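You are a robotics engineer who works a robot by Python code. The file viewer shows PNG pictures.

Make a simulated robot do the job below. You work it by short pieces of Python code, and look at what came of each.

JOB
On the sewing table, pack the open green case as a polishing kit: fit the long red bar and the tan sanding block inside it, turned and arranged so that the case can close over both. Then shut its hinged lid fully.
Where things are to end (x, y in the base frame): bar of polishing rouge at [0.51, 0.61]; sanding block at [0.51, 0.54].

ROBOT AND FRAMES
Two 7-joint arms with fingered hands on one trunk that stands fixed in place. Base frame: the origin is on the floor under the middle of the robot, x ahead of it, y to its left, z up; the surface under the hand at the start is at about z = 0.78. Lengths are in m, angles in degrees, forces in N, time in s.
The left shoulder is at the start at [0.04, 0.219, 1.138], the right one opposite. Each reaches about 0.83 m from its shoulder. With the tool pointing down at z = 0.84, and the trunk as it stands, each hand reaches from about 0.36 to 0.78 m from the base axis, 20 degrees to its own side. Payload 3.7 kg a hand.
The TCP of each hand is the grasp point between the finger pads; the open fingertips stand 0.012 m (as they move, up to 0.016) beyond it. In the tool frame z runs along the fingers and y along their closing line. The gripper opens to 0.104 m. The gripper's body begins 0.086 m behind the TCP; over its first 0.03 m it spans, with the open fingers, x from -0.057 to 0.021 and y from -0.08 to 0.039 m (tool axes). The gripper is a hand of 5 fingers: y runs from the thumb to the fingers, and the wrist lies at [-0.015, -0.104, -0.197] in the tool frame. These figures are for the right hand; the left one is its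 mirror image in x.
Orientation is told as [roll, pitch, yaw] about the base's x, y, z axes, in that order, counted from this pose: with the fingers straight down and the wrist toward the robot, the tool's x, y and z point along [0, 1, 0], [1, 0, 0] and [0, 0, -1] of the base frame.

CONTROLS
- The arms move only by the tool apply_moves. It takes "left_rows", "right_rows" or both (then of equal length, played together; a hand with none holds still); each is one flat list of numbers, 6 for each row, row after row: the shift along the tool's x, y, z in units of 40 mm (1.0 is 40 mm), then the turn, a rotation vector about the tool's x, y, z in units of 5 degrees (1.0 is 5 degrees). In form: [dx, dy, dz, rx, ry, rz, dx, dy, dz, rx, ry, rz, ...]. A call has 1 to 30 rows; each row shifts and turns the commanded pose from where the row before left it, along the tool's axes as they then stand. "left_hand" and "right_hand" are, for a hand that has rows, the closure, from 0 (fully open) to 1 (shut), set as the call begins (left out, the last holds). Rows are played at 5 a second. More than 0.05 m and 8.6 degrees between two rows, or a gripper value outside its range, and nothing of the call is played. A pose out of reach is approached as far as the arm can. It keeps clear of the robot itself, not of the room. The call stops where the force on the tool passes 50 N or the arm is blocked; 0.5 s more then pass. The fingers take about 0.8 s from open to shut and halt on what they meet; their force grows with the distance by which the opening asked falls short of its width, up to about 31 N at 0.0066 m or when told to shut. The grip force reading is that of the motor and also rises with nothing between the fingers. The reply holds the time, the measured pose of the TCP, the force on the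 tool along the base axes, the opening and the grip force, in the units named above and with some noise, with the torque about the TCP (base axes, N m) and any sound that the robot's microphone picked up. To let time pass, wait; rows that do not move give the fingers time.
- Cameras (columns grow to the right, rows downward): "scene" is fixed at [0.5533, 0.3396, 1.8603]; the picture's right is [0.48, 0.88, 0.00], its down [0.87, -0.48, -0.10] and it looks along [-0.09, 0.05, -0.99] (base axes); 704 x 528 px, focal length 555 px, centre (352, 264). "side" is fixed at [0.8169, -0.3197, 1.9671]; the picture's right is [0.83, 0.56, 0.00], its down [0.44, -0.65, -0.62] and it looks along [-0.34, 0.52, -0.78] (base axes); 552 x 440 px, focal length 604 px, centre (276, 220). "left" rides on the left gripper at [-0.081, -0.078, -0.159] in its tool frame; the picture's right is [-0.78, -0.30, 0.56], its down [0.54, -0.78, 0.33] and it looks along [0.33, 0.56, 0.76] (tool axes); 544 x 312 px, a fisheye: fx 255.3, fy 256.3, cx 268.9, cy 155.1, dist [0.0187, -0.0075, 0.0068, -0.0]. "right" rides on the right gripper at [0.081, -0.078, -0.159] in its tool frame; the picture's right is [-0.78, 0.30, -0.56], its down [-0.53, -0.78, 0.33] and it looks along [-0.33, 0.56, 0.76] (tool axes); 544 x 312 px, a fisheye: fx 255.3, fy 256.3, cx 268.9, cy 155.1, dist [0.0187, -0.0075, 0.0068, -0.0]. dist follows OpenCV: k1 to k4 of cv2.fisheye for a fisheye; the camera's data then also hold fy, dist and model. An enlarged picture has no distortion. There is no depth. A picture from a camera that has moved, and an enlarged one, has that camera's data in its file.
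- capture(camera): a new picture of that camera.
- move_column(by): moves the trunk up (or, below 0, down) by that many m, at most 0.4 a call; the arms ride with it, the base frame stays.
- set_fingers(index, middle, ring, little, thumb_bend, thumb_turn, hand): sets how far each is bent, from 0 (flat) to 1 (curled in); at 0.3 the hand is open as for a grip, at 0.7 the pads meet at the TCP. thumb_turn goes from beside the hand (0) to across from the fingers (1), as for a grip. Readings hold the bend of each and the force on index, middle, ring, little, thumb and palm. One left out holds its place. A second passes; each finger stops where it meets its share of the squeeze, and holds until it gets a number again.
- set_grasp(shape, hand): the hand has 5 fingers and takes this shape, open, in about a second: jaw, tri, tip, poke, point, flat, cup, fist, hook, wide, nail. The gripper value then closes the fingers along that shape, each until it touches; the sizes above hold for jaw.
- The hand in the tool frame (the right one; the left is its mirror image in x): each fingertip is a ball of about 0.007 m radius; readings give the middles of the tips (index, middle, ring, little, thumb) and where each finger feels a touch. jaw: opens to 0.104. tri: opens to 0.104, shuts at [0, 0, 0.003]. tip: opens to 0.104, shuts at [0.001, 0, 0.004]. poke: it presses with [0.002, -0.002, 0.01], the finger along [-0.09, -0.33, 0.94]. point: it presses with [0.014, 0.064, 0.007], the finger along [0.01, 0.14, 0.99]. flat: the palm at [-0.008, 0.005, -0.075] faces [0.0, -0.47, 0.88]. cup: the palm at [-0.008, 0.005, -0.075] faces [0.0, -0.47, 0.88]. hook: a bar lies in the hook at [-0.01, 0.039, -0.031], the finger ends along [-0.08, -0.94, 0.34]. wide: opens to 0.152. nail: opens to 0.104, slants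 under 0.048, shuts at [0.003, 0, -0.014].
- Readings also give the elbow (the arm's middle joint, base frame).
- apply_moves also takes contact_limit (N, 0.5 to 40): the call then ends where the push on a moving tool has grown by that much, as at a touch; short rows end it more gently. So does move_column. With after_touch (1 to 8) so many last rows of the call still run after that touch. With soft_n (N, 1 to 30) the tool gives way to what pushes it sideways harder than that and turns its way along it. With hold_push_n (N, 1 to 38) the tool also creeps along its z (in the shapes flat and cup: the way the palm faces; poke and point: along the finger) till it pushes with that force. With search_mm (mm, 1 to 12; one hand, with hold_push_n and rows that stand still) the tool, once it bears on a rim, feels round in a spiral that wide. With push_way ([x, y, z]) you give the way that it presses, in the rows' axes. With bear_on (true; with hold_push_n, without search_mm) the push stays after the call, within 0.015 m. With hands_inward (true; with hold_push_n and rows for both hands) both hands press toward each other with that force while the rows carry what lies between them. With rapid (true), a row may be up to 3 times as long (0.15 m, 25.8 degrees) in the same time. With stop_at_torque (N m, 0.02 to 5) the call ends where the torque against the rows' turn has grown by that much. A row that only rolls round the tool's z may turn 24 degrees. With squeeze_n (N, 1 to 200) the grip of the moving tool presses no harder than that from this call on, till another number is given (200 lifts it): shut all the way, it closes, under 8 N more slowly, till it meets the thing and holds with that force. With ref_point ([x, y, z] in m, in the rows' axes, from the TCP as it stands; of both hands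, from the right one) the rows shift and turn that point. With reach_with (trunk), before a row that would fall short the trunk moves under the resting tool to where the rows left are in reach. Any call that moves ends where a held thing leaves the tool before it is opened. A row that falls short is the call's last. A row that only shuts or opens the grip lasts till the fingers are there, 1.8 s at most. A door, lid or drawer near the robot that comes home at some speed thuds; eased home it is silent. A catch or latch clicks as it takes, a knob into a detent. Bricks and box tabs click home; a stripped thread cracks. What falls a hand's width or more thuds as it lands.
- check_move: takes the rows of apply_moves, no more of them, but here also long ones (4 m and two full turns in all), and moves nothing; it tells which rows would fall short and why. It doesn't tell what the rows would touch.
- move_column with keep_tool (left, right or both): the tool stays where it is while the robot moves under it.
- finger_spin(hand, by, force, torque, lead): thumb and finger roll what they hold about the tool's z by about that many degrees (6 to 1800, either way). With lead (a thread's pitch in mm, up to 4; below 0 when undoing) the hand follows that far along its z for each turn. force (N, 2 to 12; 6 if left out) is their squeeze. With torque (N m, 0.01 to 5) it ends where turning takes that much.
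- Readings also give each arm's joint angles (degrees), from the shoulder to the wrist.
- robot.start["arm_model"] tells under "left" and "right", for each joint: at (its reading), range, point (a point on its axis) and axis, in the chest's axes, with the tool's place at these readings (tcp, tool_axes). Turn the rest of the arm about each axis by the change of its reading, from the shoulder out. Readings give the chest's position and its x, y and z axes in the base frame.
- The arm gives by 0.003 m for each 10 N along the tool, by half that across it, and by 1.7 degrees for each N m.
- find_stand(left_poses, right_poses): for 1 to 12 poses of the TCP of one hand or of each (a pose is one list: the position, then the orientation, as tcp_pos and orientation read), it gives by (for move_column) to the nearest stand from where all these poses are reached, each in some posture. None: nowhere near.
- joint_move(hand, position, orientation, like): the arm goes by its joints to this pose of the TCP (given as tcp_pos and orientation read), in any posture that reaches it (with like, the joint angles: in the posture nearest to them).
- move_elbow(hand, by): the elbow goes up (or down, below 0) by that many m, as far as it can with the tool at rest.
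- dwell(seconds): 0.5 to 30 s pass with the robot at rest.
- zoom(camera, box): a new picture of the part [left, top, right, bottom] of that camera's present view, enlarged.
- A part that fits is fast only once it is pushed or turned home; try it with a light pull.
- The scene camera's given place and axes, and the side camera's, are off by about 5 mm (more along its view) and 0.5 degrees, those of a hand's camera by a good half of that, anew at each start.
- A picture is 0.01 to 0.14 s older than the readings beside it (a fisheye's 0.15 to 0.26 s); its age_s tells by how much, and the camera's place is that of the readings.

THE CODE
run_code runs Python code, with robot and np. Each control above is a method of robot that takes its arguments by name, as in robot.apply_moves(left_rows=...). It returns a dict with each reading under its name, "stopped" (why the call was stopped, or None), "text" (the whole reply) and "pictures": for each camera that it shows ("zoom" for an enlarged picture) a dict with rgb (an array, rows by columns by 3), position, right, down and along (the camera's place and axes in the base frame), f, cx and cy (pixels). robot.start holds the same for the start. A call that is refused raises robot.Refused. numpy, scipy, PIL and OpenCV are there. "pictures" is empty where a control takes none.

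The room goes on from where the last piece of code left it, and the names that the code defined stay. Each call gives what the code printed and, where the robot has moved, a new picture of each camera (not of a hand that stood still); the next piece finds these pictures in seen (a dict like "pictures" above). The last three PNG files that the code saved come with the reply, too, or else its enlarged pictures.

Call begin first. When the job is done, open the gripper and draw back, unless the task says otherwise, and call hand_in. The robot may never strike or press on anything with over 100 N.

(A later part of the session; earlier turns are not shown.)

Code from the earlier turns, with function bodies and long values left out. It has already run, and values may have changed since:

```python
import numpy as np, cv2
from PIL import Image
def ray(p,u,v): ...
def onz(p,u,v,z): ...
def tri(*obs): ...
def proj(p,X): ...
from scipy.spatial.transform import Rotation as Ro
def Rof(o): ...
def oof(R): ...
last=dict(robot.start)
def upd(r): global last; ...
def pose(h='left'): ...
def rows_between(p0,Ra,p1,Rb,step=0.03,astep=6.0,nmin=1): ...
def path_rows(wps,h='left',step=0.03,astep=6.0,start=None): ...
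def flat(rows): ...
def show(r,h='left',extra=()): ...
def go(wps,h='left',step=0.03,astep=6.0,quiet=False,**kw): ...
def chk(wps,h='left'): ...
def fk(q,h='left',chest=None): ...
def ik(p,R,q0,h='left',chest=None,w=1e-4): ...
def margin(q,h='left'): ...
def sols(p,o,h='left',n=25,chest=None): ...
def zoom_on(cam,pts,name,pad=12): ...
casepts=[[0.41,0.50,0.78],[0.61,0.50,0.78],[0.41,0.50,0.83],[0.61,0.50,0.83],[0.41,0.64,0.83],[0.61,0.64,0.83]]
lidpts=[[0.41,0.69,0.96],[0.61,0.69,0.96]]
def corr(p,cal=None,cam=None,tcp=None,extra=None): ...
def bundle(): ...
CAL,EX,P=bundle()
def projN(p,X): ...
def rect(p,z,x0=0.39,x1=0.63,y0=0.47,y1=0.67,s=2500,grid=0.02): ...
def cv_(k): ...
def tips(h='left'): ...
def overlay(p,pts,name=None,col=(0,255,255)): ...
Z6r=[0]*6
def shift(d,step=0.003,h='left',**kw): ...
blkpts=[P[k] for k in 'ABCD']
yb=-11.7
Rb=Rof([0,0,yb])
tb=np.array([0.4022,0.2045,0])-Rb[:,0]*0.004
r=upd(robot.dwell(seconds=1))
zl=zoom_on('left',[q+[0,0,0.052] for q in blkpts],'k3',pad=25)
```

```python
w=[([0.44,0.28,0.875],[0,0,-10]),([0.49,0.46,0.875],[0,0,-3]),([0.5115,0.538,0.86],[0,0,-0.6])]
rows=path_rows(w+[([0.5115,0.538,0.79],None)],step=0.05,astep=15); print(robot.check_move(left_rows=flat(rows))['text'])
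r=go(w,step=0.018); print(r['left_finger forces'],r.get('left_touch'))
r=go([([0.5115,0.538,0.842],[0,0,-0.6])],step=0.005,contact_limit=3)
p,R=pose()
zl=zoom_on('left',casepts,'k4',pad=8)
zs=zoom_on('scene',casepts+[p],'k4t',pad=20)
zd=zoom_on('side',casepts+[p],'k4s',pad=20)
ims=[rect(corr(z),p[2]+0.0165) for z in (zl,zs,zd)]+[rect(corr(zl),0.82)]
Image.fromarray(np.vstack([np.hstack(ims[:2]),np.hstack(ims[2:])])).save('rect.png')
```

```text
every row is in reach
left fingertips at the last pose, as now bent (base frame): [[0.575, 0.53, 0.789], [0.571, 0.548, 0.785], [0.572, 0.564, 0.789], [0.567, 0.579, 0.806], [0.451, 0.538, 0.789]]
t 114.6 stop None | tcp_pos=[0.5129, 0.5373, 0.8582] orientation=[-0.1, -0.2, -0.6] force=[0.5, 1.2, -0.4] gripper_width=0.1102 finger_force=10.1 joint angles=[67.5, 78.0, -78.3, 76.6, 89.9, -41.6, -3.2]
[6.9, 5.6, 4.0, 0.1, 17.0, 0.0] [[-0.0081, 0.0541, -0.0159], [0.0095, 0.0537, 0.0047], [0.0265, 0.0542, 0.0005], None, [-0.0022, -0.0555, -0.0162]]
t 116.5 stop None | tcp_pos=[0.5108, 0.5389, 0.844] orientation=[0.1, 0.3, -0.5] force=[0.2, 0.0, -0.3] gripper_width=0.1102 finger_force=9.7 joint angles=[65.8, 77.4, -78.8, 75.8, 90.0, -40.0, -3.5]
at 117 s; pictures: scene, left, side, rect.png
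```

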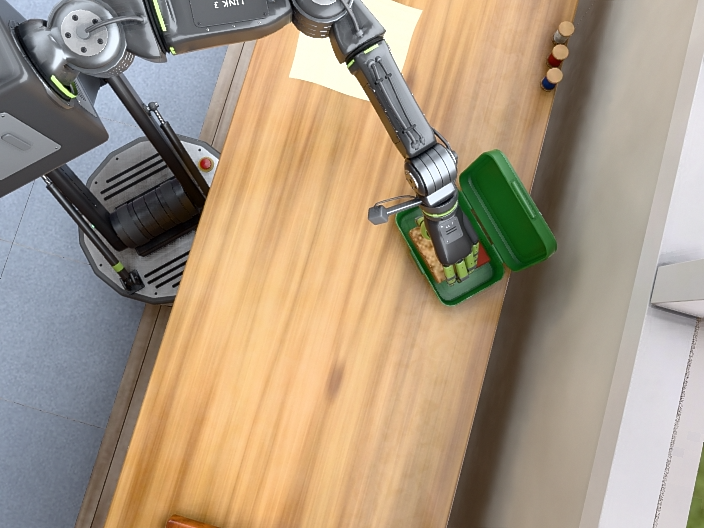

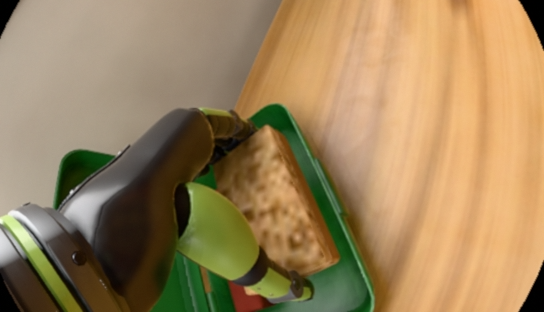

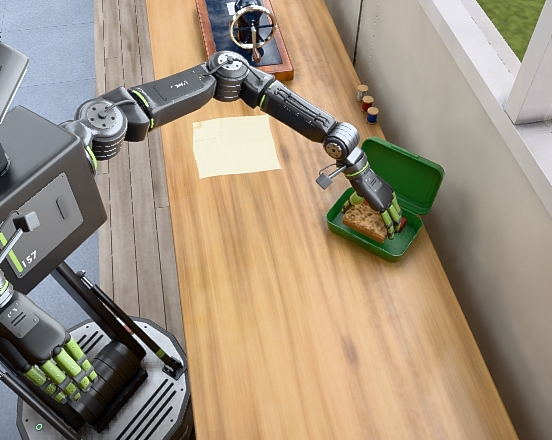

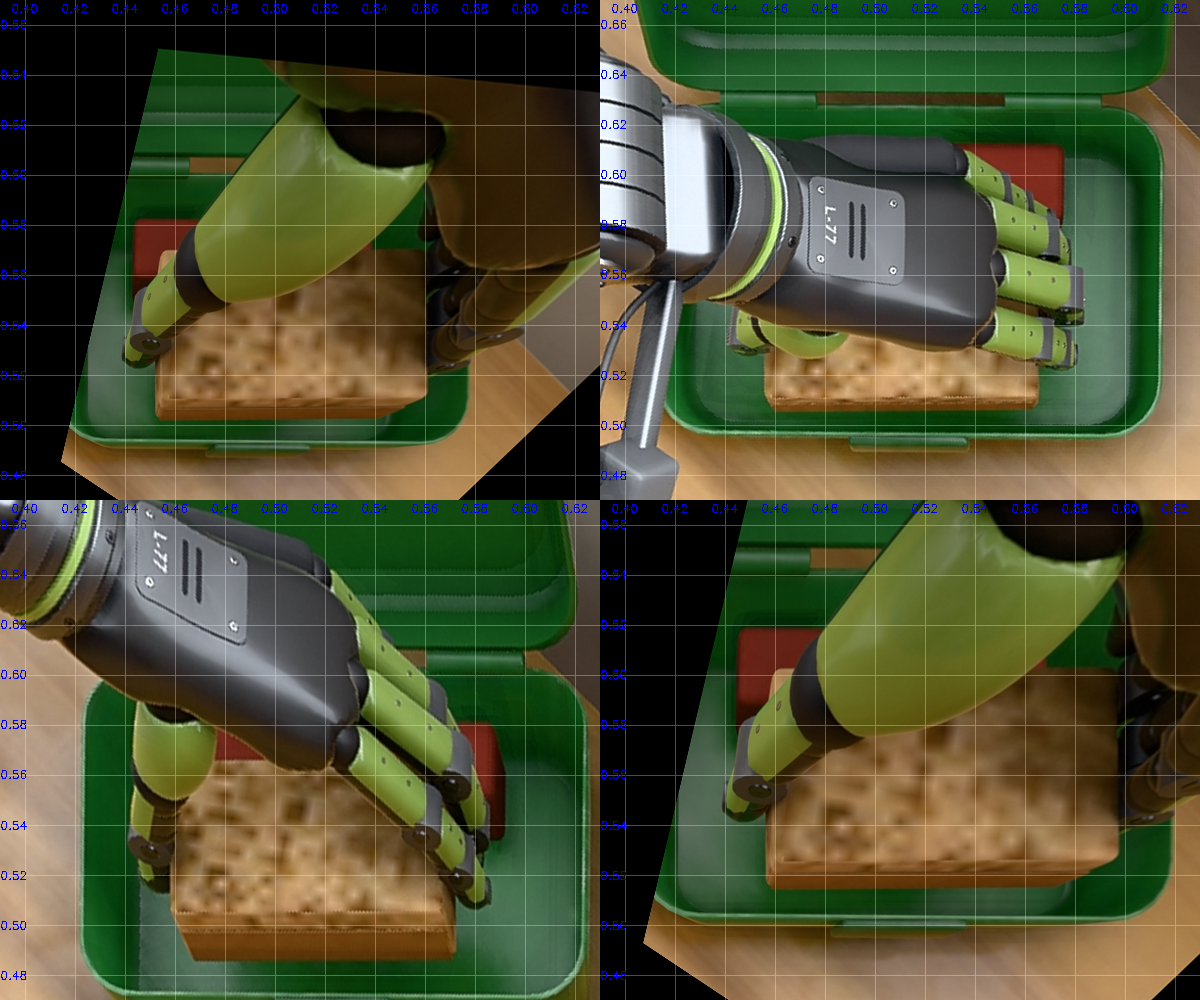

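```python
r=go([([0.5115,0.5418,0.825],[0,0,-0.6])],step=0.004,contact_limit=3)
if not r['stopped']: r=shift([0,0.5418-pose()[0][1],0.803-pose()[0][2]],step=0.004,contact_limit=3)
print(r['left_finger forces'],r.get('left_touch'))
if not r['stopped']: r=shift([0,0,-0.014],step=0.0015,contact_limit=2.5)
r=upd(robot.dwell(seconds=0.6)); show(r,extra=('finger forces','touch','moment'))
p,R=pose()
zl=zoom_on('left',casepts,'k5',pad=8)
zs=zoom_on('scene',casepts+[p],'k5t',pad=20)
zd=zoom_on('side',casepts+[p],'k5s',pad=20)
```

```text
t 117.9 stop None | tcp_pos=[0.5118, 0.543, 0.8236] orientation=[-0.4, 0.0, -0.5] force=[0.7, 0.1, -0.5] gripper_width=0.1102 finger_force=10.0 joint angles=[63.4, 76.2, -79.0, 73.3, 92.3, -37.0, -6.2]
t 119.5 stop None | tcp_pos=[0.5109, 0.5402, 0.8051] orientation=[-0.3, 0.0, -0.5] force=[-0.4, 0.8, -0.5] gripper_width=0.112 finger_force=10.4 joint angles=[61.1, 75.0, -79.4, 72.2, 92.5, -34.4, -6.4]
[6.4, 4.8, 3.7, 0.0, 16.1, 0.0] [[-0.0086, 0.0537, -0.0162], [0.0114, 0.0543, 0.0038], [0.0266, 0.0537, -0.0001], None, [-0.0016, -0.0566, -0.0162]]
t 121.5 stop stopped in row 7 (left hand): the force on the tool changed by as much as was asked; the commanded pose now lies on the row's line, as far along as the tool got | tcp_pos=[0.5121, 0.5406, 0.7984] orientation=[-0.3, 0.0, -0.5] force=[0.1, 0.1, -0.2] gripper_width=0.1107 finger_force=9.9 joint angles=[60.4, 74.4, -79.3, 71.2, 93.1, -33.6, -7.2]
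t 122.0 stop None | tcp_pos=[0.5111, 0.5395, 0.797] orientation=[-0.4, -0.1, -0.5] force=[-0.1, 0.5, 1.3] gripper_width=0.1107 finger_force=10.1 joint angles=[60.3, 74.5, -79.3, 71.5, 93.0, -33.5, -7.0] finger forces=[7.1, 5.4, 3.9, 0.0, 16.5, 0.0] touch=[[-0.0082, 0.0539, -0.0162], [0.0105, 0.0541, 0.0037], [0.0277, 0.0531, -0.0005], None, [-0.0009, -0.0561, -0.0165]] moment=[-0.02, -0.02, 0.03]
at 122 s; pictures: scene, left, side, 161_zoom.png, 163_zoom.png, 165_zoom.png
```

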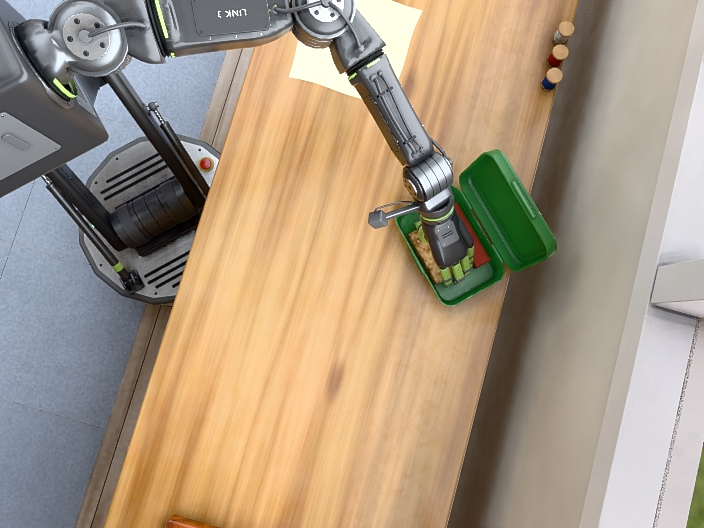

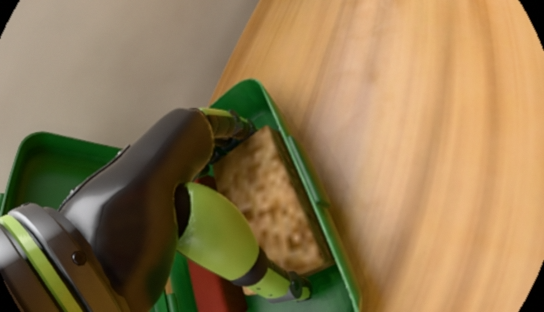

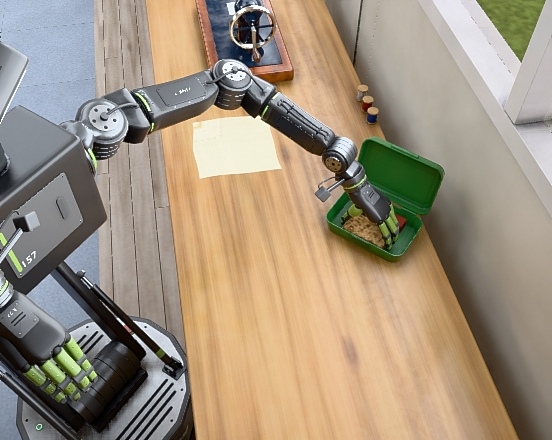

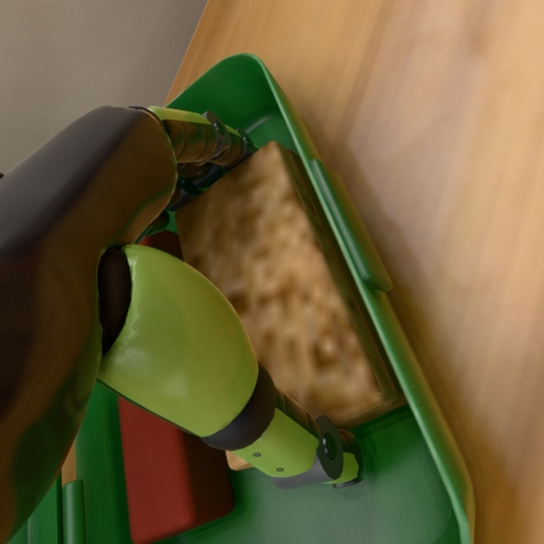

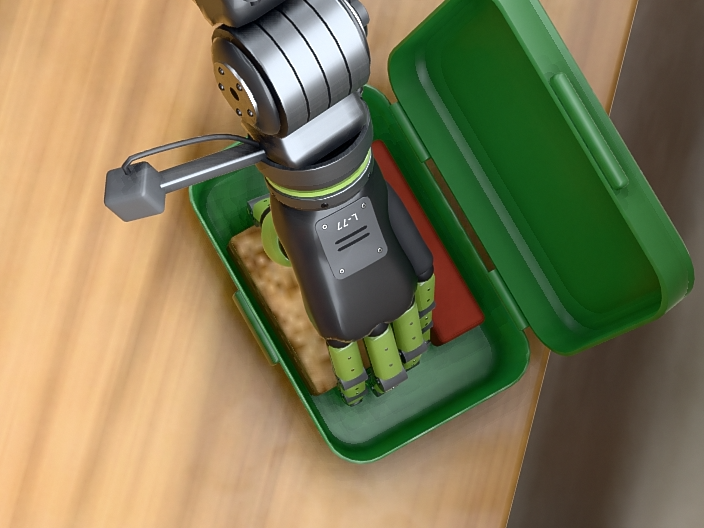

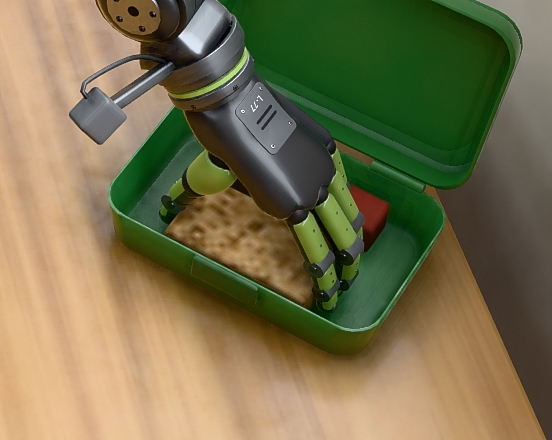

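```python
r=upd(robot.apply_moves(left_rows=Z6r*4,left_hand=0.14)); show(r,extra=('finger forces','fingertips'))
r=shift([0,0,0.03],step=0.005,contact_limit=4); print(r['left_finger forces'])
r=shift([0,-0.01,0.06],step=0.015)
r=go([([0.42,0.50,0.95],[0,0,20])],step=0.025)
zl=zoom_on('left',casepts,'k6',pad=8)
zs=zoom_on('scene',casepts+lidpts,'k6t',pad=10)
zd=zoom_on('side',casepts+lidpts,'k6s',pad=10)
ims=[rect(corr(z),0.811) for z in (zl,zs,zd)]+[rect(corr(zs),0.82)]
Image.fromarray(np.vstack([np.hstack(ims[:2]),np.hstack(ims[2:])])).save('rect.png')
Image.fromarray(zl['rgb']).save('zl.png');Image.fromarray(zd['rgb']).save('zd.png')
```

```text
t 124.0 stop None | tcp_pos=[0.5112, 0.5398, 0.7965] orientation=[-0.3, 0.0, -0.5] force=[0.0, 0.4, -0.5] gripper_width=0.1307 finger_force=0.1 joint angles=[60.3, 74.5, -79.3, 71.4, 93.0, -33.5, -7.1] finger forces=[0.0, 0.1, 0.0, 0.0, 0.0, 0.0] fingertips=[[-0.0064, 0.0717, -0.0059], [0.0107, 0.0721, -0.0039], [0.0272, 0.0727, -0.0076], [0.0428, 0.0695, -0.0289], [-0.0001, -0.0723, -0.0054]]
t 125.6 stop None | tcp_pos=[0.5127, 0.5405, 0.8278] orientation=[-0.3, 0.0, -0.5] force=[-1.0, -0.4, 0.1] gripper_width=0.1307 finger_force=0.1 joint angles=[62.8, 76.4, -77.7, 74.0, 91.5, -37.7, -5.4]
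[0.0, 0.0, 0.0, 0.0, 0.0, 0.0]
t 127.2 stop None | tcp_pos=[0.5096, 0.5318, 0.8881] orientation=[-0.3, 0.0, -0.5] force=[-0.6, 0.8, 0.2] gripper_width=0.1307 finger_force=0.1 joint angles=[68.0, 79.4, -74.0, 79.9, 87.6, -46.7, -0.6]
t 128.8 stop None | tcp_pos=[0.4194, 0.4998, 0.9495] orientation=[0.1, -0.2, 19.7] force=[-0.1, 0.6, 0.4] gripper_width=0.1307 finger_force=0.0 joint angles=[69.9, 96.1, -70.5, 111.6, 67.3, -59.4, 42.6]
at 129 s; pictures: scene, left, side, rect.png, zl.png, zd.png
```

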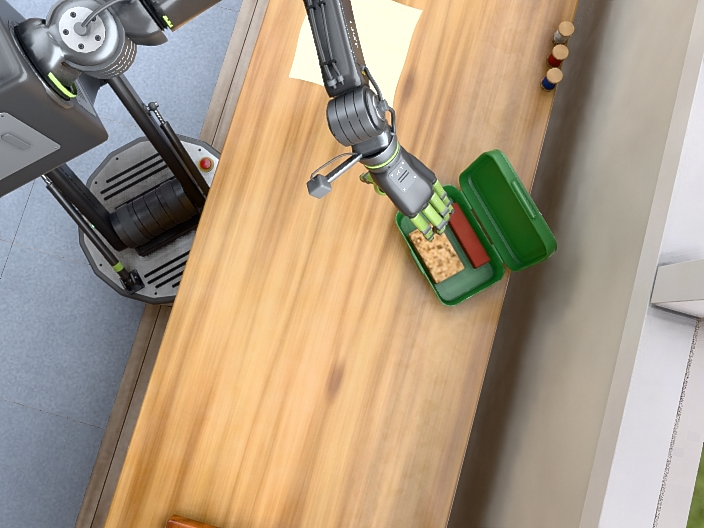

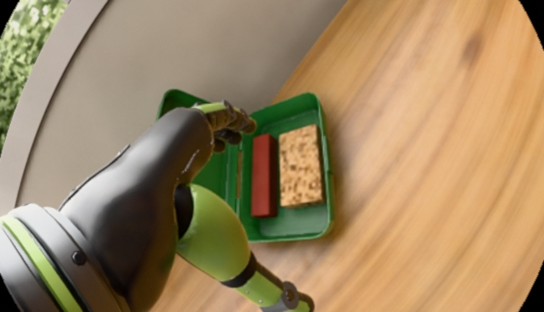

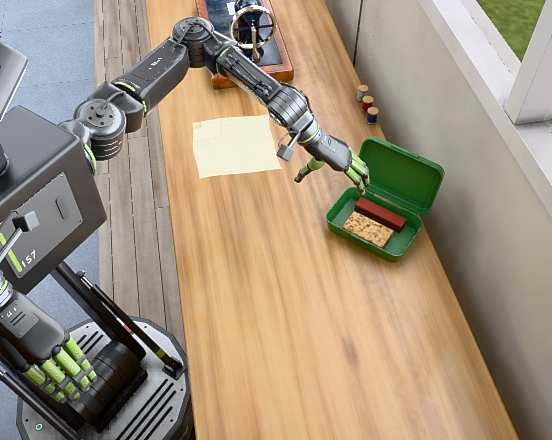

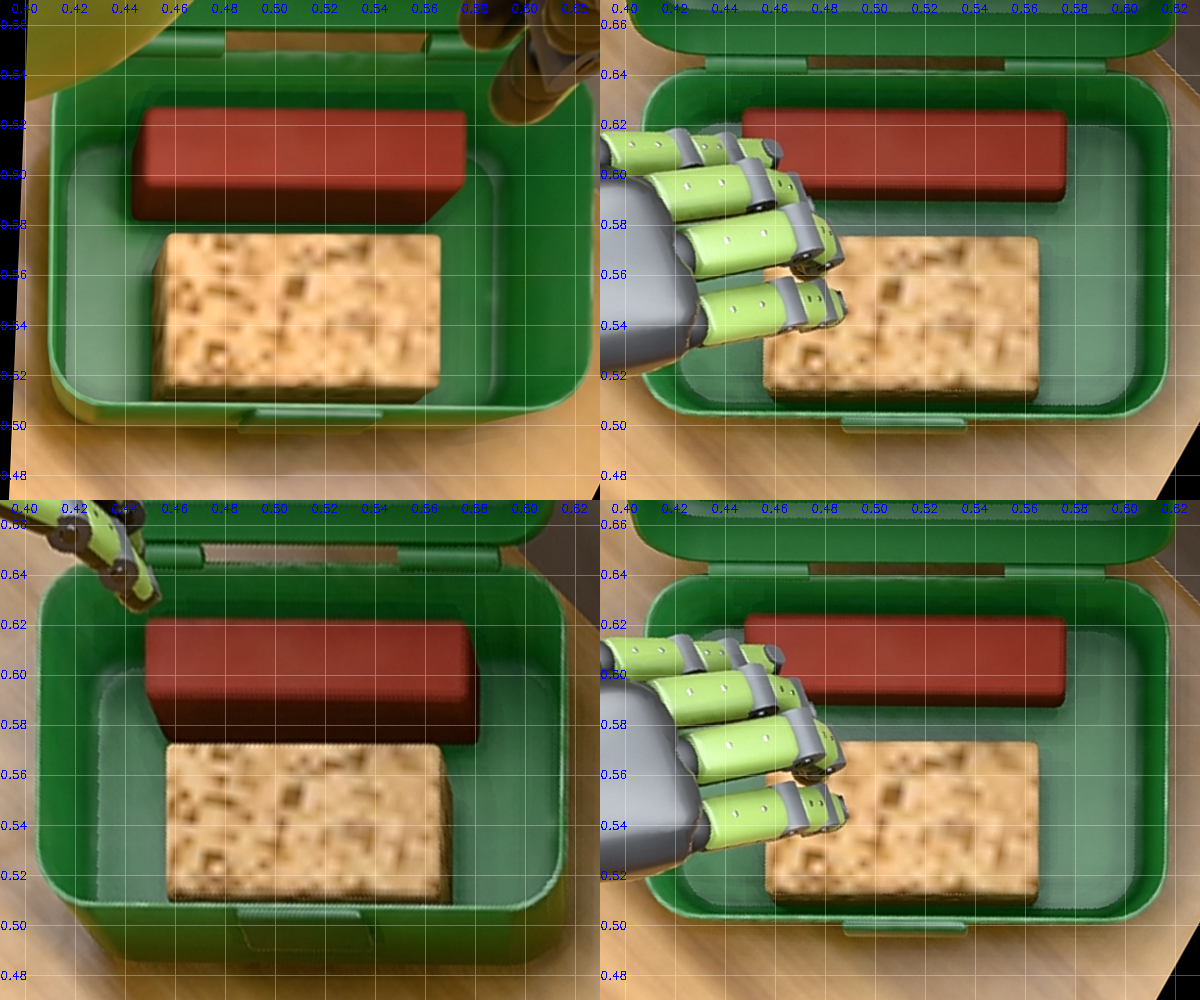

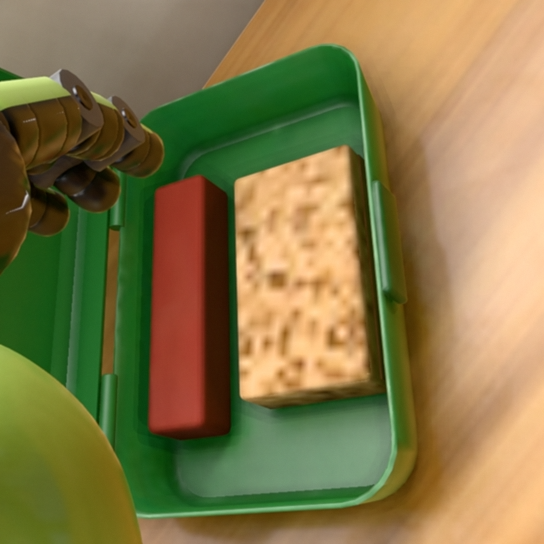

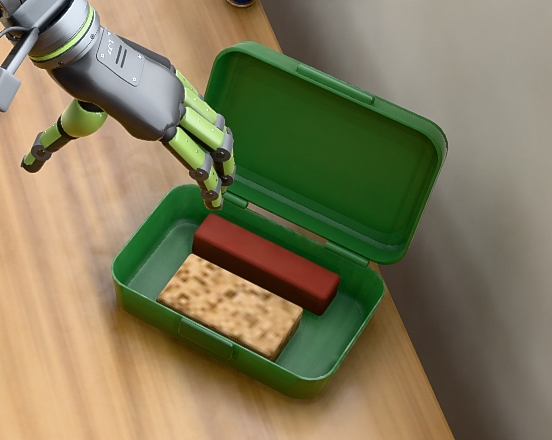

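```python
H0=np.array([0.513,0.6412,0.8225]); cy=np.radians(-0.6)
ax=np.array([np.cos(cy),np.sin(cy),0]); ay=np.array([-np.sin(cy),np.cos(cy),0]); az=np.array([0,0,1.])
def U(t): t=np.radians(t); return -np.cos(t)*ay+np.sin(t)*az
def N(t): t=np.radians(t); return np.sin(t)*ay+np.cos(t)*az
def lidpt(t,a,r,n): return H0+a*ax+r*U(t)+n*N(t)
def outline(t,n,ins=0,L=0.1045,r0=0.003,r1=0.1395,rc=0.022):
    pts=[]
    for ca,cr,a0 in ((L-rc,r1-rc,0),(-L+rc,r1-rc,90),(-L+rc,r0+rc,180),(L-rc,r0+rc,270)):
        for a in np.radians(np.linspace(a0,a0+90,8)): pts.append(lidpt(t,ca+(rc-ins)*np.cos(a),cr+(rc-ins)*np.sin(a),n))
    return np.array(pts)
def draw(p,curves,cols=((255,255,0),(255,0,255),(0,255,255),(255,255,255))):
    im=np.ascontiguousarray(p['rgb']).copy()
    for c,col in zip(curves,cols):
        cv2.polylines(im,[np.round(projN(p,c)*16).astype(np.int32)],True,col,1,cv2.LINE_AA,4)
    return im
def montage(ims,name):
    Hh=max(i.shape[0] for i in ims); Image.fromarray(np.hstack([np.pad(i,((0,Hh-i.shape[0]),(0,0),(0,0))) for i in ims])).save(name)
cur=[outline(108,0.0),outline(108,0.025),outline(0,-0.002)]
montage([draw(cv_(k),cur) for k in ('Z1','Z3')],'m1.png'); montage([draw(cv_(k),cur) for k in ('c2','c3')],'m2.png')
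```

```text
at 129 s; pictures: m1.png, m2.png
```

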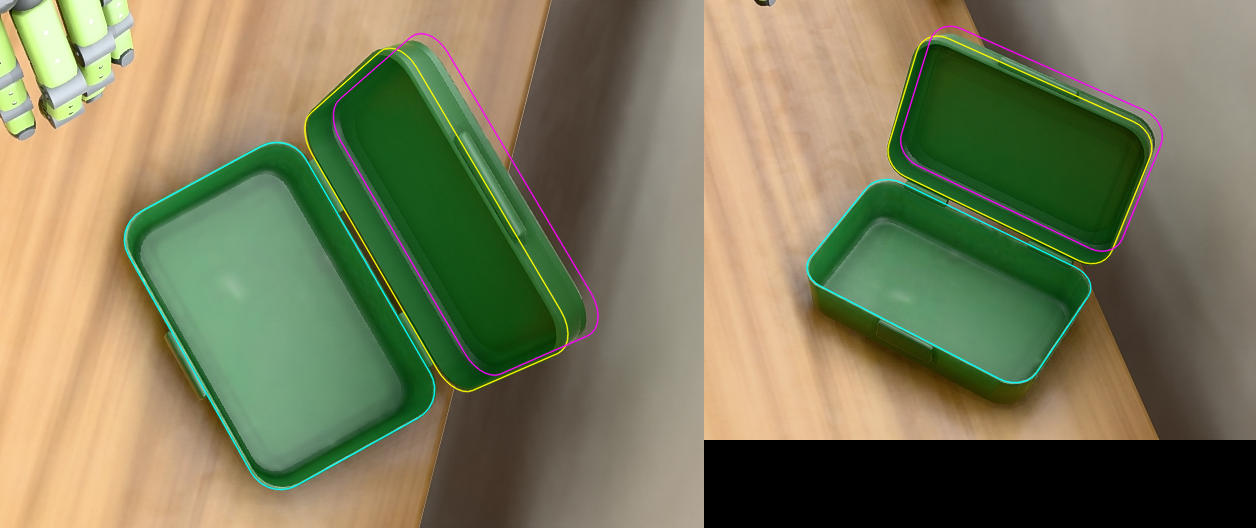

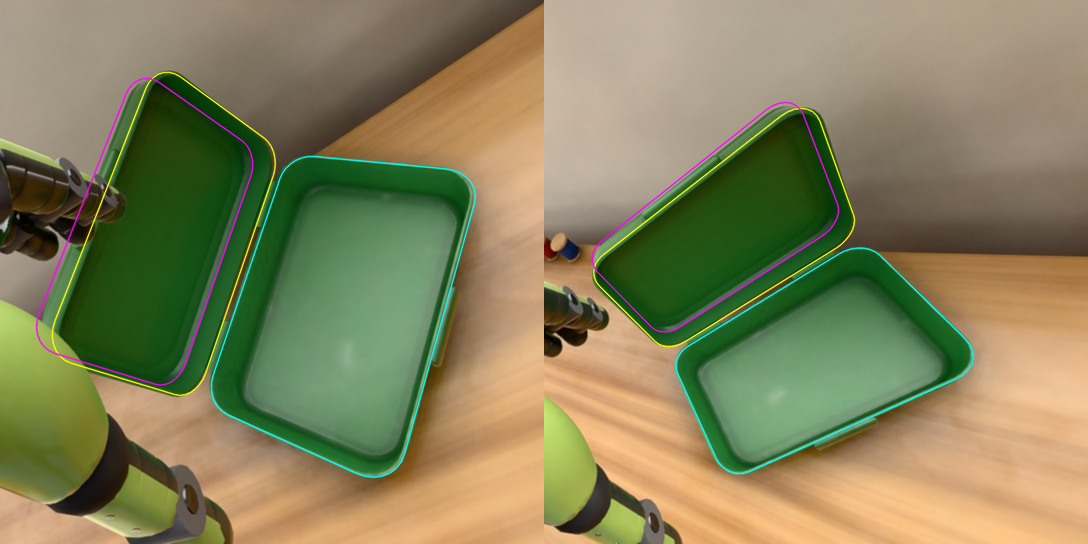

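```python
def Rphi(f):
    z=-U(f);y=N(f);return np.column_stack([np.cross(y,z),y,z])
def phi(t): return float(np.interp(t,[0,15,30,50,70,90,107],[40,42,47,58,72,86,98]))
def cage(t,r=0.125,n=0.012): return lidpt(t,0.005,r,n),Rphi(phi(t))
q=np.array([73,60,-80,70,48,-90,100.])
for t,r_ in [(107,0.185),(107,0.125),(90,.125),(70,.125),(50,.125),(30,.125),(15,.13)]:
    p,R=cage(t,r_); q,e=ik(p,R,q); print(t,p,oof(R).round(0),q.round(0),round(e,4),'wrist',fk(q)[2][5].round(3),'elbow',fk(q)[2][3].round(2))
app=[([0.45,0.54,1.0],[0,0,35]),([0.50,0.64,1.02],[0,0,70]),cage(107,0.19)]
rows=path_rows(app+[cage(t) for t in (107,90,70,50,30,15)],step=0.06,astep=15); print(len(rows),robot.check_move(left_rows=flat(rows))['text'])
```

```text
107 [0.5187 0.7067 0.9959] [ 0.  8. 89.] [ 95.  45. -55.   8.  30. -77.  52.] 0.0504 wrist [0.494 0.623 1.202] elbow [0.28 0.43 1.17]
107 [0.5185 0.6892 0.9385] [ 0.  8. 89.] [ 84.  48. -53.  18.  34. -80.  58.] 0.0 wrist [0.503 0.613 1.148] elbow [0.27 0.44 1.13]
90 [0.5181 0.6531 0.9475] [ 0. -4. 89.] [ 74.  59. -61.  55.  34. -91.  79.] 0.0 wrist [0.502 0.535 1.137] elbow [0.22 0.48 1.1 ]
70 [0.5177 0.6097 0.9441] [  0. -18.  89.] [ 76.  60. -76.  72.  29. -98.  97.] 0.0 wrist [0.501 0.45  1.099] elbow [0.21 0.48 1.11]
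50 [0.5173 0.57   0.926 ] [  0. -32.  89.] [  72.   56.  -83.   78.   17. -107.  107.] 0.0 wrist [0.5   0.377 1.038] elbow [0.23 0.47 1.09]
30 [0.5169 0.5389 0.8954] [  0. -43.  89.] [  68.   49.  -88.   76.    9. -113.  114.] 0.0 wrist [0.5   0.328 0.968] elbow [0.25 0.44 1.06]
15 [0.5167 0.5187 0.8677] [ -0. -48.  89.] [  68.   44.  -97.   72.   10. -115.  121.] 0.0 wrist [0.499 0.302 0.922] elbow [0.26 0.42 1.05]
14 left hand would fall short: row 7, 8 (row 7: the arm is stretched; short by 0.009 m and 3.0 degrees; another posture of the arm reaches the last pose; with reach_with the robot looks for a place from which the rows are in reach)
left fingertips at the last pose, as now bent (base frame): [[0.525, 0.566, 0.923], [0.508, 0.568, 0.922], [0.492, 0.566, 0.926], [0.476, 0.547, 0.937], [0.518, 0.469, 0.816]]
at 129 s; pictures: scene, side
```

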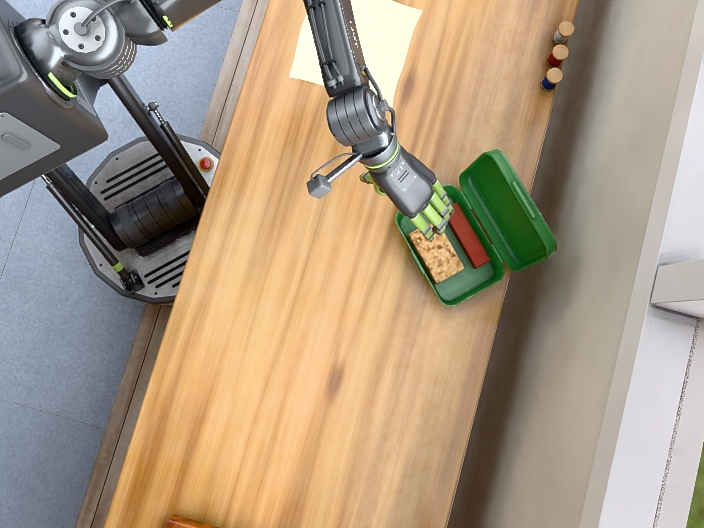

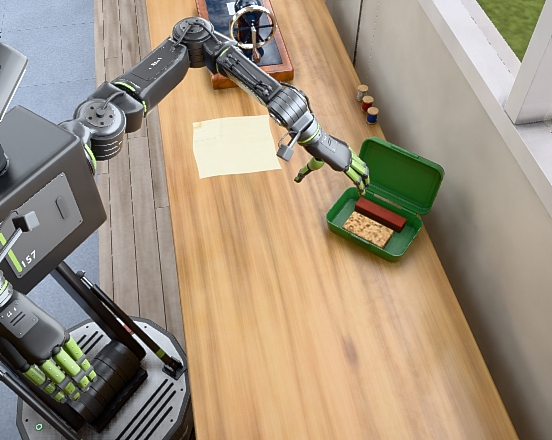

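```python
def Rphi(f,b=25):
    z=-U(f);y=N(f);return np.column_stack([np.cross(y,z),y,z])@Ro.from_euler('y',-b,degrees=True).as_matrix()
def phi(t): return float(np.interp(t,[0,15,30,50,70,90,107],[36,38,44,56,72,87,98]))
q=np.array([73,60,-80,70,48,-90,100.])
for t,r_ in [(107,0.185),(107,0.125),(90,.125),(70,.125),(50,.125),(30,.125),(15,.13)]:
    p,R=cage(t,r_); q,e=ik(p,R,q); print(t,p,oof(R).round(0),q.round(0),round(e,4),'wrist',fk(q)[2][5].round(3),'elbow',fk(q)[2][3].round(2))
app=[([0.44,0.53,1.01],[0,0,35]),([0.49,0.63,1.025],Rphi(92)),cage(107,0.19)]
rows=path_rows(app+[cage(t) for t in (107,90,70,50,30,15)],step=0.06,astep=15); c=robot.check_move(left_rows=flat(rows))['text']; print(len(rows),c)
if 'every row' in c:
    r=upd(robot.set_grasp(shape='jaw',hand='left'))
    r=go(app,step=0.02,astep=5,left_hand=0.35,squeeze_n=5)
    zl=zoom_on('left',[lidpt(107,a,r_,n) for a in(-.1,.1) for r_ in(.08,.19) for n in(-0.03,.05)],'d1',pad=5)
    print(tips())
```

```text
107 [0.5187 0.7067 0.9959] [-25.   8.  89.] [ 79.  72. -64.  54.  56. -71.  82.] 0.0 wrist [0.421 0.628 1.181] elbow [0.16 0.51 1.13]
107 [0.5185 0.6892 0.9385] [-25.   8.  89.] [ 69.  74. -64.  60.  57. -65.  90.] 0.0 wrist [0.421 0.611 1.124] elbow [0.14 0.52 1.11]
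90 [0.5181 0.6531 0.9475] [-25.  -3.  89.] [ 67.  77. -67.  78.  42. -70. 105.] 0.0 wrist [0.42  0.541 1.114] elbow [0.13 0.52 1.12]
70 [0.5177 0.6097 0.9441] [-25. -18.  89.] [ 65.  75. -72.  92.  23. -81. 119.] 0.0 wrist [0.419 0.458 1.076] elbow [0.13 0.52 1.11]
50 [0.5173 0.57   0.926 ] [-25. -34.  89.] [ 61.  68. -78.  97.   4. -93. 126.] 0.0 wrist [0.418 0.388 1.011] elbow [0.16 0.51 1.08]
30 [0.5169 0.5389 0.8954] [-25. -46.  89.] [  57.   60.  -83.   93.   -9. -102.  130.] 0.0 wrist [0.418 0.343 0.94 ] elbow [0.19 0.48 1.05]
15 [0.5167 0.5187 0.8677] [-25. -52.  89.] [  54.   55.  -86.   88.  -15. -107.  132.] 0.0 wrist [0.418 0.32  0.892] elbow [0.2  0.47 1.03]
16 every row is in reach
left fingertips at the last pose, as now bent (base frame): [[0.522, 0.56, 0.927], [0.507, 0.568, 0.922], [0.491, 0.571, 0.921], [0.467, 0.559, 0.925], [0.515, 0.473, 0.811]]
t 134.4 stop None | tcp_pos=[0.5197, 0.7062, 1.0005] orientation=[-25.1, 8.0, 89.2] force=[-0.1, 0.0, 0.4] gripper_width=0.0675 finger_force=0.1 joint angles=[77.9, 72.0, -61.3, 55.4, 55.1, -71.8, 81.7]
[[0.5269 0.7465 0.9932]
 [0.5122 0.7455 0.9863]
 [0.4966 0.746  0.983 ]
 [0.476  0.7487 0.9892]
 [0.5209 0.664  1.0037]]
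at 134 s; pictures: scene, left, side, 184_zoom.png
```

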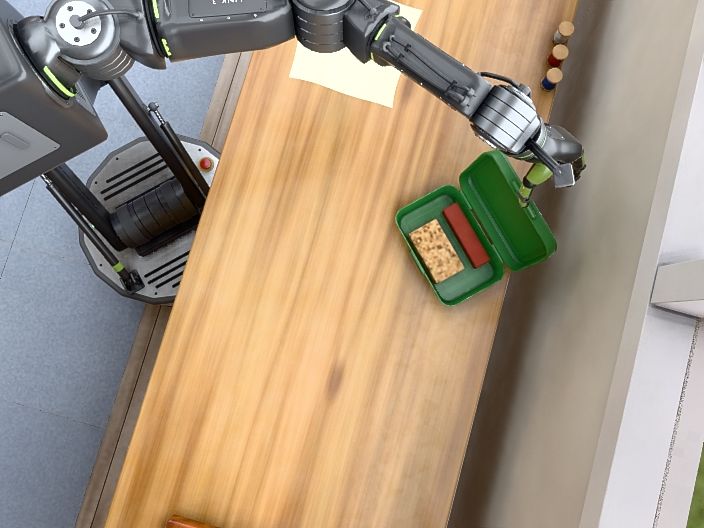

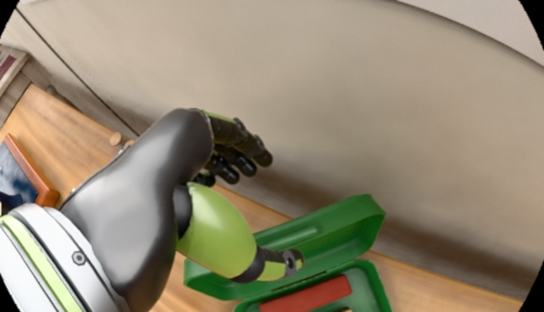

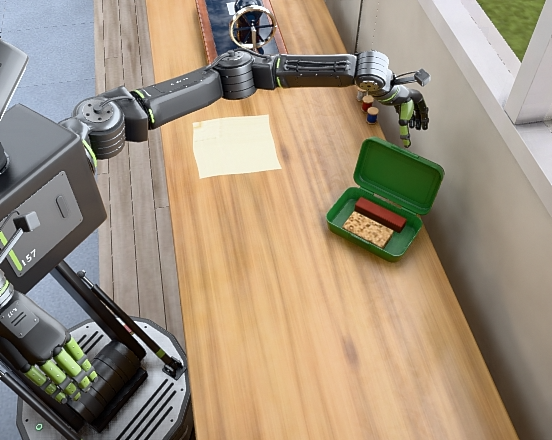

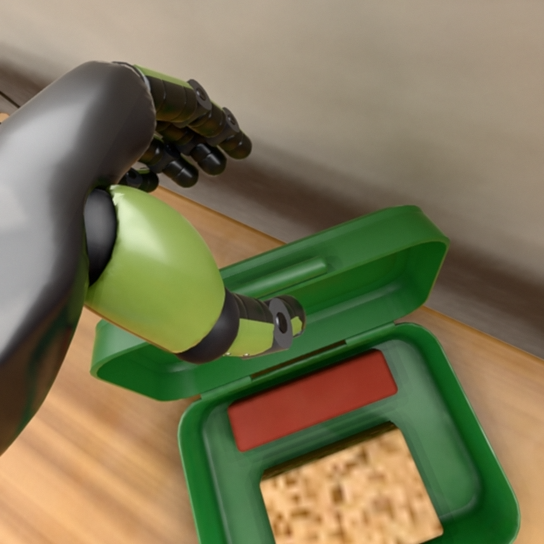

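```python
r=go([cage(107,0.123)],step=0.008,contact_limit=3); print(r['left_finger forces'])
if not r['stopped']:
    r=upd(robot.apply_moves(left_rows=Z6r*3,left_hand=0.6)); show(r,extra=('finger forces','fingertips'))
    zl=zoom_on('left',[lidpt(107,a,r_,n) for a in(-.05,.1) for r_ in(.08,.16) for n in(-0.03,.05)],'d2',pad=5)
    r=go([cage(t,0.123) for t in (103,99,95,91,87,83,79,75,71,67)],step=0.006,contact_limit=5); print(r['left_finger forces'],r.get('left_touch'))
    r=upd(robot.dwell(seconds=1)); show(r,extra=('finger forces','touch'))
    zl=zoom_on('left',[lidpt(67,a,r_,n) for a in(-.05,.1) for r_ in(.08,.16) for n in(-0.03,.05)],'d3',pad=5)
    zd=zoom_on('side',casepts+lidpts,'d3s',pad=14)
```

```text
t 137.6 stop None | tcp_pos=[0.5184, 0.6884, 0.9367] orientation=[-25.1, 7.8, 89.8] force=[0.4, -0.4, 0.4] gripper_width=0.0675 finger_force=0.2 joint angles=[67.6, 73.9, -62.9, 61.9, 55.6, -65.3, 91.8]
[0.0, 0.0, 0.1, 0.0, 0.1, 0.0]
t 139.1 stop None | tcp_pos=[0.5177, 0.6908, 0.9354] orientation=[-25.1, 7.8, 89.8] force=[0.0, -0.6, -0.6] gripper_width=0.0415 finger_force=0.1 joint angles=[67.6, 74.0, -62.9, 61.9, 55.6, -65.2, 91.7] finger forces=[0.1, 0.0, 0.1, 0.1, 0.0, 0.1] fingertips=[[-0.0069, 0.0279, 0.0044], [0.0111, 0.0286, 0.0044], [0.0266, 0.0285, 0.0012], [0.0424, 0.0311, -0.0117], [0.0, -0.0285, 0.0032]]
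t 143.5 stop None | tcp_pos=[0.5181, 0.6015, 0.9416] orientation=[-24.9, -20.2, 89.5] force=[0.6, -0.5, 0.1] gripper_width=0.0409 finger_force=0.0 joint angles=[61.5, 73.8, -69.1, 93.5, 19.4, -83.3, 120.2]
[0.0, 0.0, 0.0, 0.0, 0.0, 0.0] None
t 144.6 stop None | tcp_pos=[0.5182, 0.6019, 0.9417] orientation=[-25.1, -20.2, 89.5] force=[-0.4, -0.2, -1.5] gripper_width=0.0409 finger_force=0.0 joint angles=[61.5, 73.8, -69.1, 93.4, 19.5, -83.3, 120.2] finger forces=[0.0, 0.0, 0.0, 0.1, 0.1, 0.0] touch=None
at 145 s; pictures: scene, left, side, 189_zoom.png, 193_zoom.png, 195_zoom.png
```

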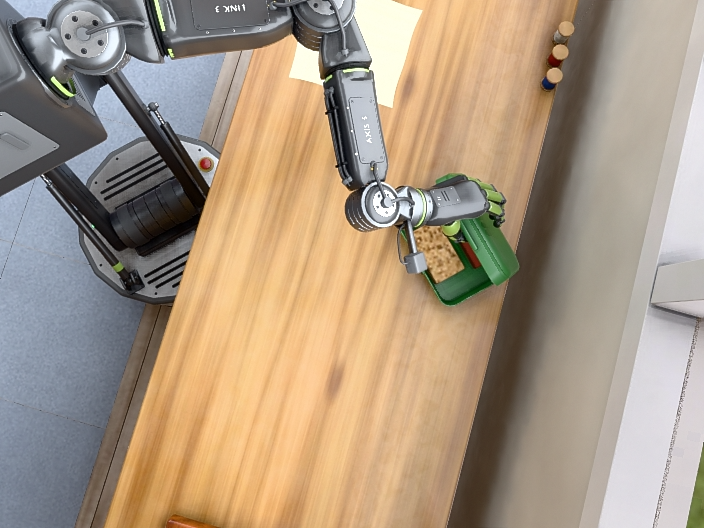

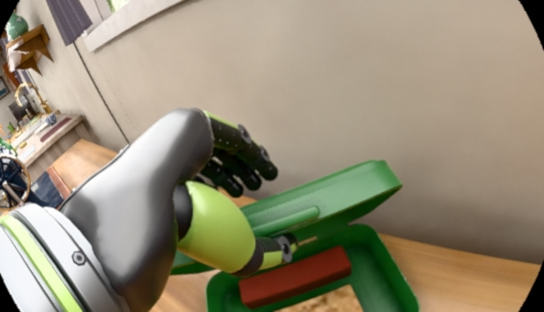

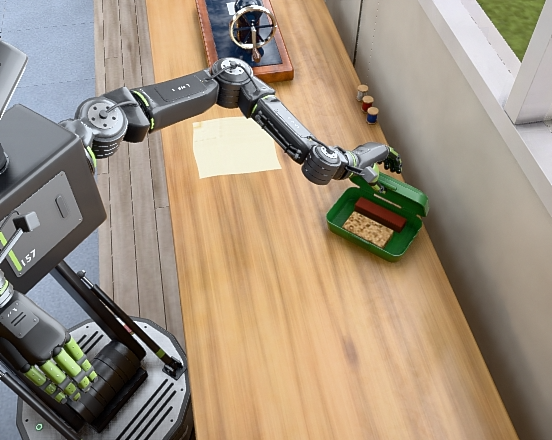

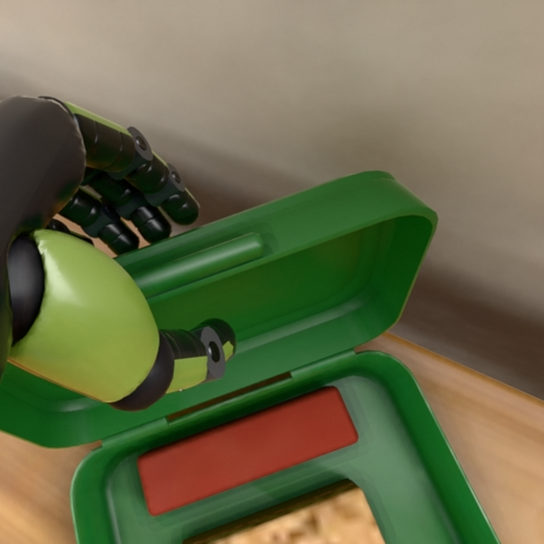

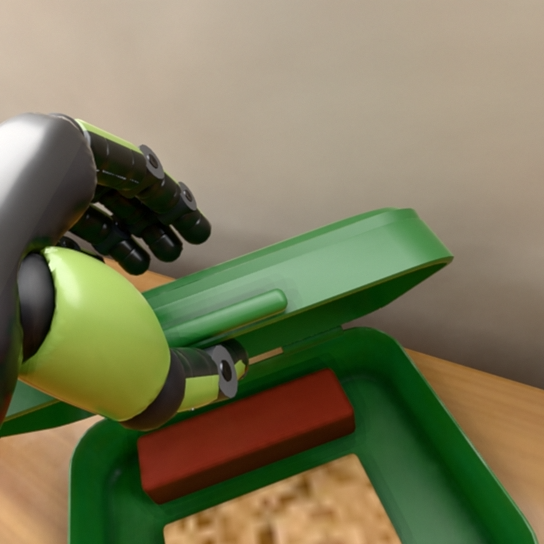

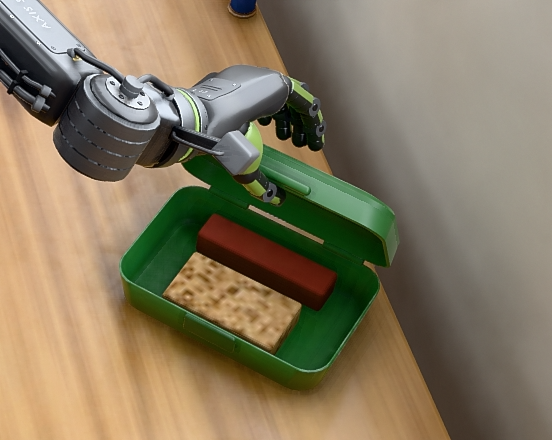

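```python
r=upd(robot.set_fingers(hand='left',index=0.4,middle=0.4,ring=0.4,little=0.4)); show(r,extra=('fingertips',))
tt=np.array(last['left_fingertips'][4]); T=tips()[4]; d=T-H0; print(T,np.hypot(d@ay,d[2]),np.degrees(np.arctan2(d[2],-d@ay)))
def thumb_pose(X,f): R=Rphi(f); return np.array(X)-R@tt,R
def phit(t): return float(np.interp(t,[5,15,30,45,60],[38,40,48,59,70]))
w=[thumb_pose(lidpt(t,0.005,0.123,0),phit(t)) for t in (56,52,48,44,40,36,32,28,24,20,16,12)]
print(robot.check_move(left_rows=flat(path_rows(w,step=0.05)))['text'])
r=go(w,step=0.005,contact_limit=3); print(r['left_finger forces'],r.get('left_touch'),tips())
zl=zoom_on('left',[lidpt(15,a,r_,n) for a in(-.03,.1) for r_ in(.10,.16) for n in(-0.05,.04)],'d4',pad=5)
zd=zoom_on('side',casepts+[[0.5,0.5,0.92]],'d4s',pad=14)
```

```text
t 145.8 stop None | tcp_pos=[0.5182, 0.602, 0.9417] orientation=[-25.1, -20.2, 89.5] force=[0.4, 0.9, -0.6] gripper_width=0.0545 finger_force=0.1 joint angles=[61.5, 73.8, -69.1, 93.4, 19.5, -83.3, 120.2] fingertips=[[-0.0054, 0.0394, 0.0042], [0.0105, 0.0377, 0.0047], [0.0265, 0.0408, 0.0012], [0.039, 0.0309, -0.012], [0.0, -0.0285, 0.0032]]
[0.5193 0.5762 0.9291] 0.12482925797317991 58.6805292924704
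every row is in reach
left fingertips at the last pose, as now bent (base frame): [[0.523, 0.563, 0.902], [0.508, 0.569, 0.895], [0.492, 0.573, 0.896], [0.475, 0.562, 0.893], [0.516, 0.521, 0.848]]
t 150.9 stop None | tcp_pos=[0.5151, 0.5368, 0.8723] orientation=[-25.0, -50.6, 89.3] force=[0.5, -0.2, -1.4] gripper_width=0.06 finger_force=0.5 joint angles=[53.3, 57.2, -84.7, 89.0, -14.2, -103.9, 131.9]
[0.0, 0.0, 0.0, 0.0, 0.4, 0.0] [None, None, None, None, [-0.0011, -0.0293, -0.0217]] [[0.522  0.5667 0.9075]
 [0.5068 0.5721 0.9026]
 [0.4908 0.5756 0.9007]
 [0.475  0.5612 0.8926]
 [0.5163 0.5209 0.8484]]
at 151 s; pictures: scene, left, side, 201_zoom.png, 203_zoom.png
```

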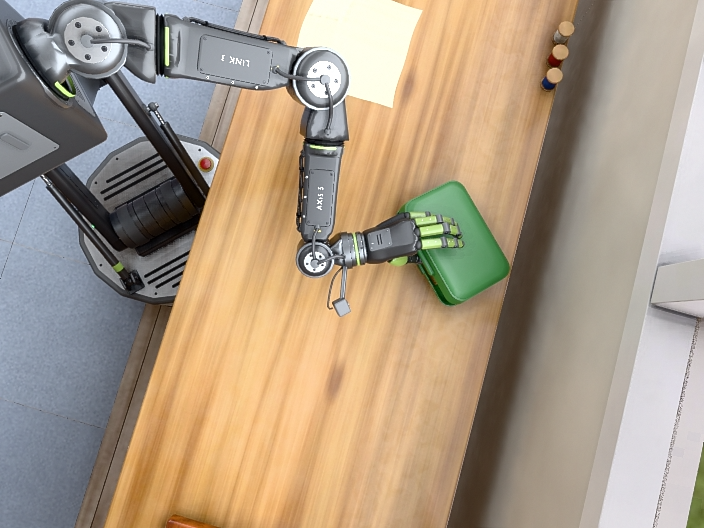

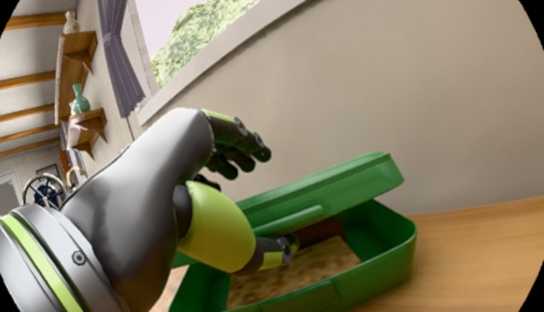

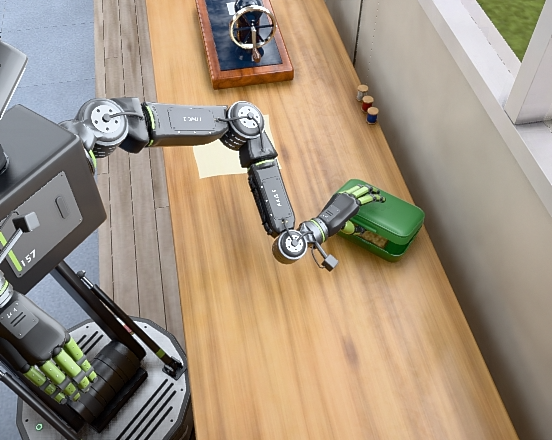

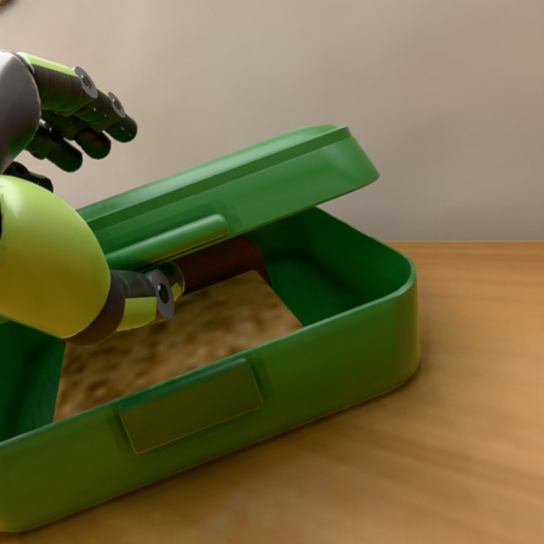

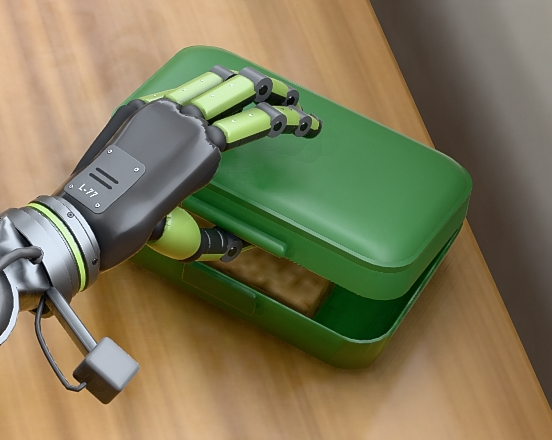

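```python
for y,z in ((0.514,0.839),(0.508,0.834),(0.503,0.8325)):
    r=go([thumb_pose([0.516,y,z],38)],step=0.002,contact_limit=2.5); print(r['left_finger forces'],r.get('left_touch'),tips()[4])
    if r['stopped']: break
zl=zoom_on('left',[lidpt(6,a,r_,n) for a in(-.03,.06) for r_ in(.12,.15) for n in(-0.035,.03)],'d5',pad=5)
zd=zoom_on('side',[[0.45,0.49,0.79],[0.6,0.49,0.79],[0.5,0.53,0.88]],'d5s',pad=8)
```

```text
t 152.4 stop None | tcp_pos=[0.5157, 0.5299, 0.8616] orientation=[-25.0, -52.2, 89.2] force=[0.2, -0.6, -0.4] gripper_width=0.0601 finger_force=0.4 joint angles=[53.1, 55.1, -86.9, 87.1, -15.2, -105.3, 133.4]
[0.0, 0.0, 0.0, 0.0, 0.4, 0.0] None [0.5168 0.5147 0.8373]
t 153.5 stop None | tcp_pos=[0.5148, 0.5222, 0.8604] orientation=[-25.1, -52.2, 89.3] force=[0.0, 1.1, -0.6] gripper_width=0.0601 finger_force=0.1 joint angles=[52.6, 54.3, -86.8, 87.3, -15.4, -106.3, 133.4]
[0.1, 0.0, 0.0, 0.0, 0.5, 0.1] [None, None, None, None, [-0.0007, -0.0255, -0.0059]] [0.5154 0.5061 0.8353]
t 154.5 stop None | tcp_pos=[0.5144, 0.5193, 0.8548] orientation=[-24.6, -51.9, 89.3] force=[-0.5, 0.2, 0.0] gripper_width=0.0598 finger_force=0.3 joint angles=[52.3, 53.5, -86.6, 86.9, -15.2, -106.8, 133.4]
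[0.0, 0.0, 0.1, 0.0, 0.8, 0.0] [None, None, None, None, [0.0013, -0.0301, 0.0022]] [0.5148 0.5037 0.8305]
at 155 s; pictures: scene, left, side, 209_zoom.png, 211_zoom.png
```

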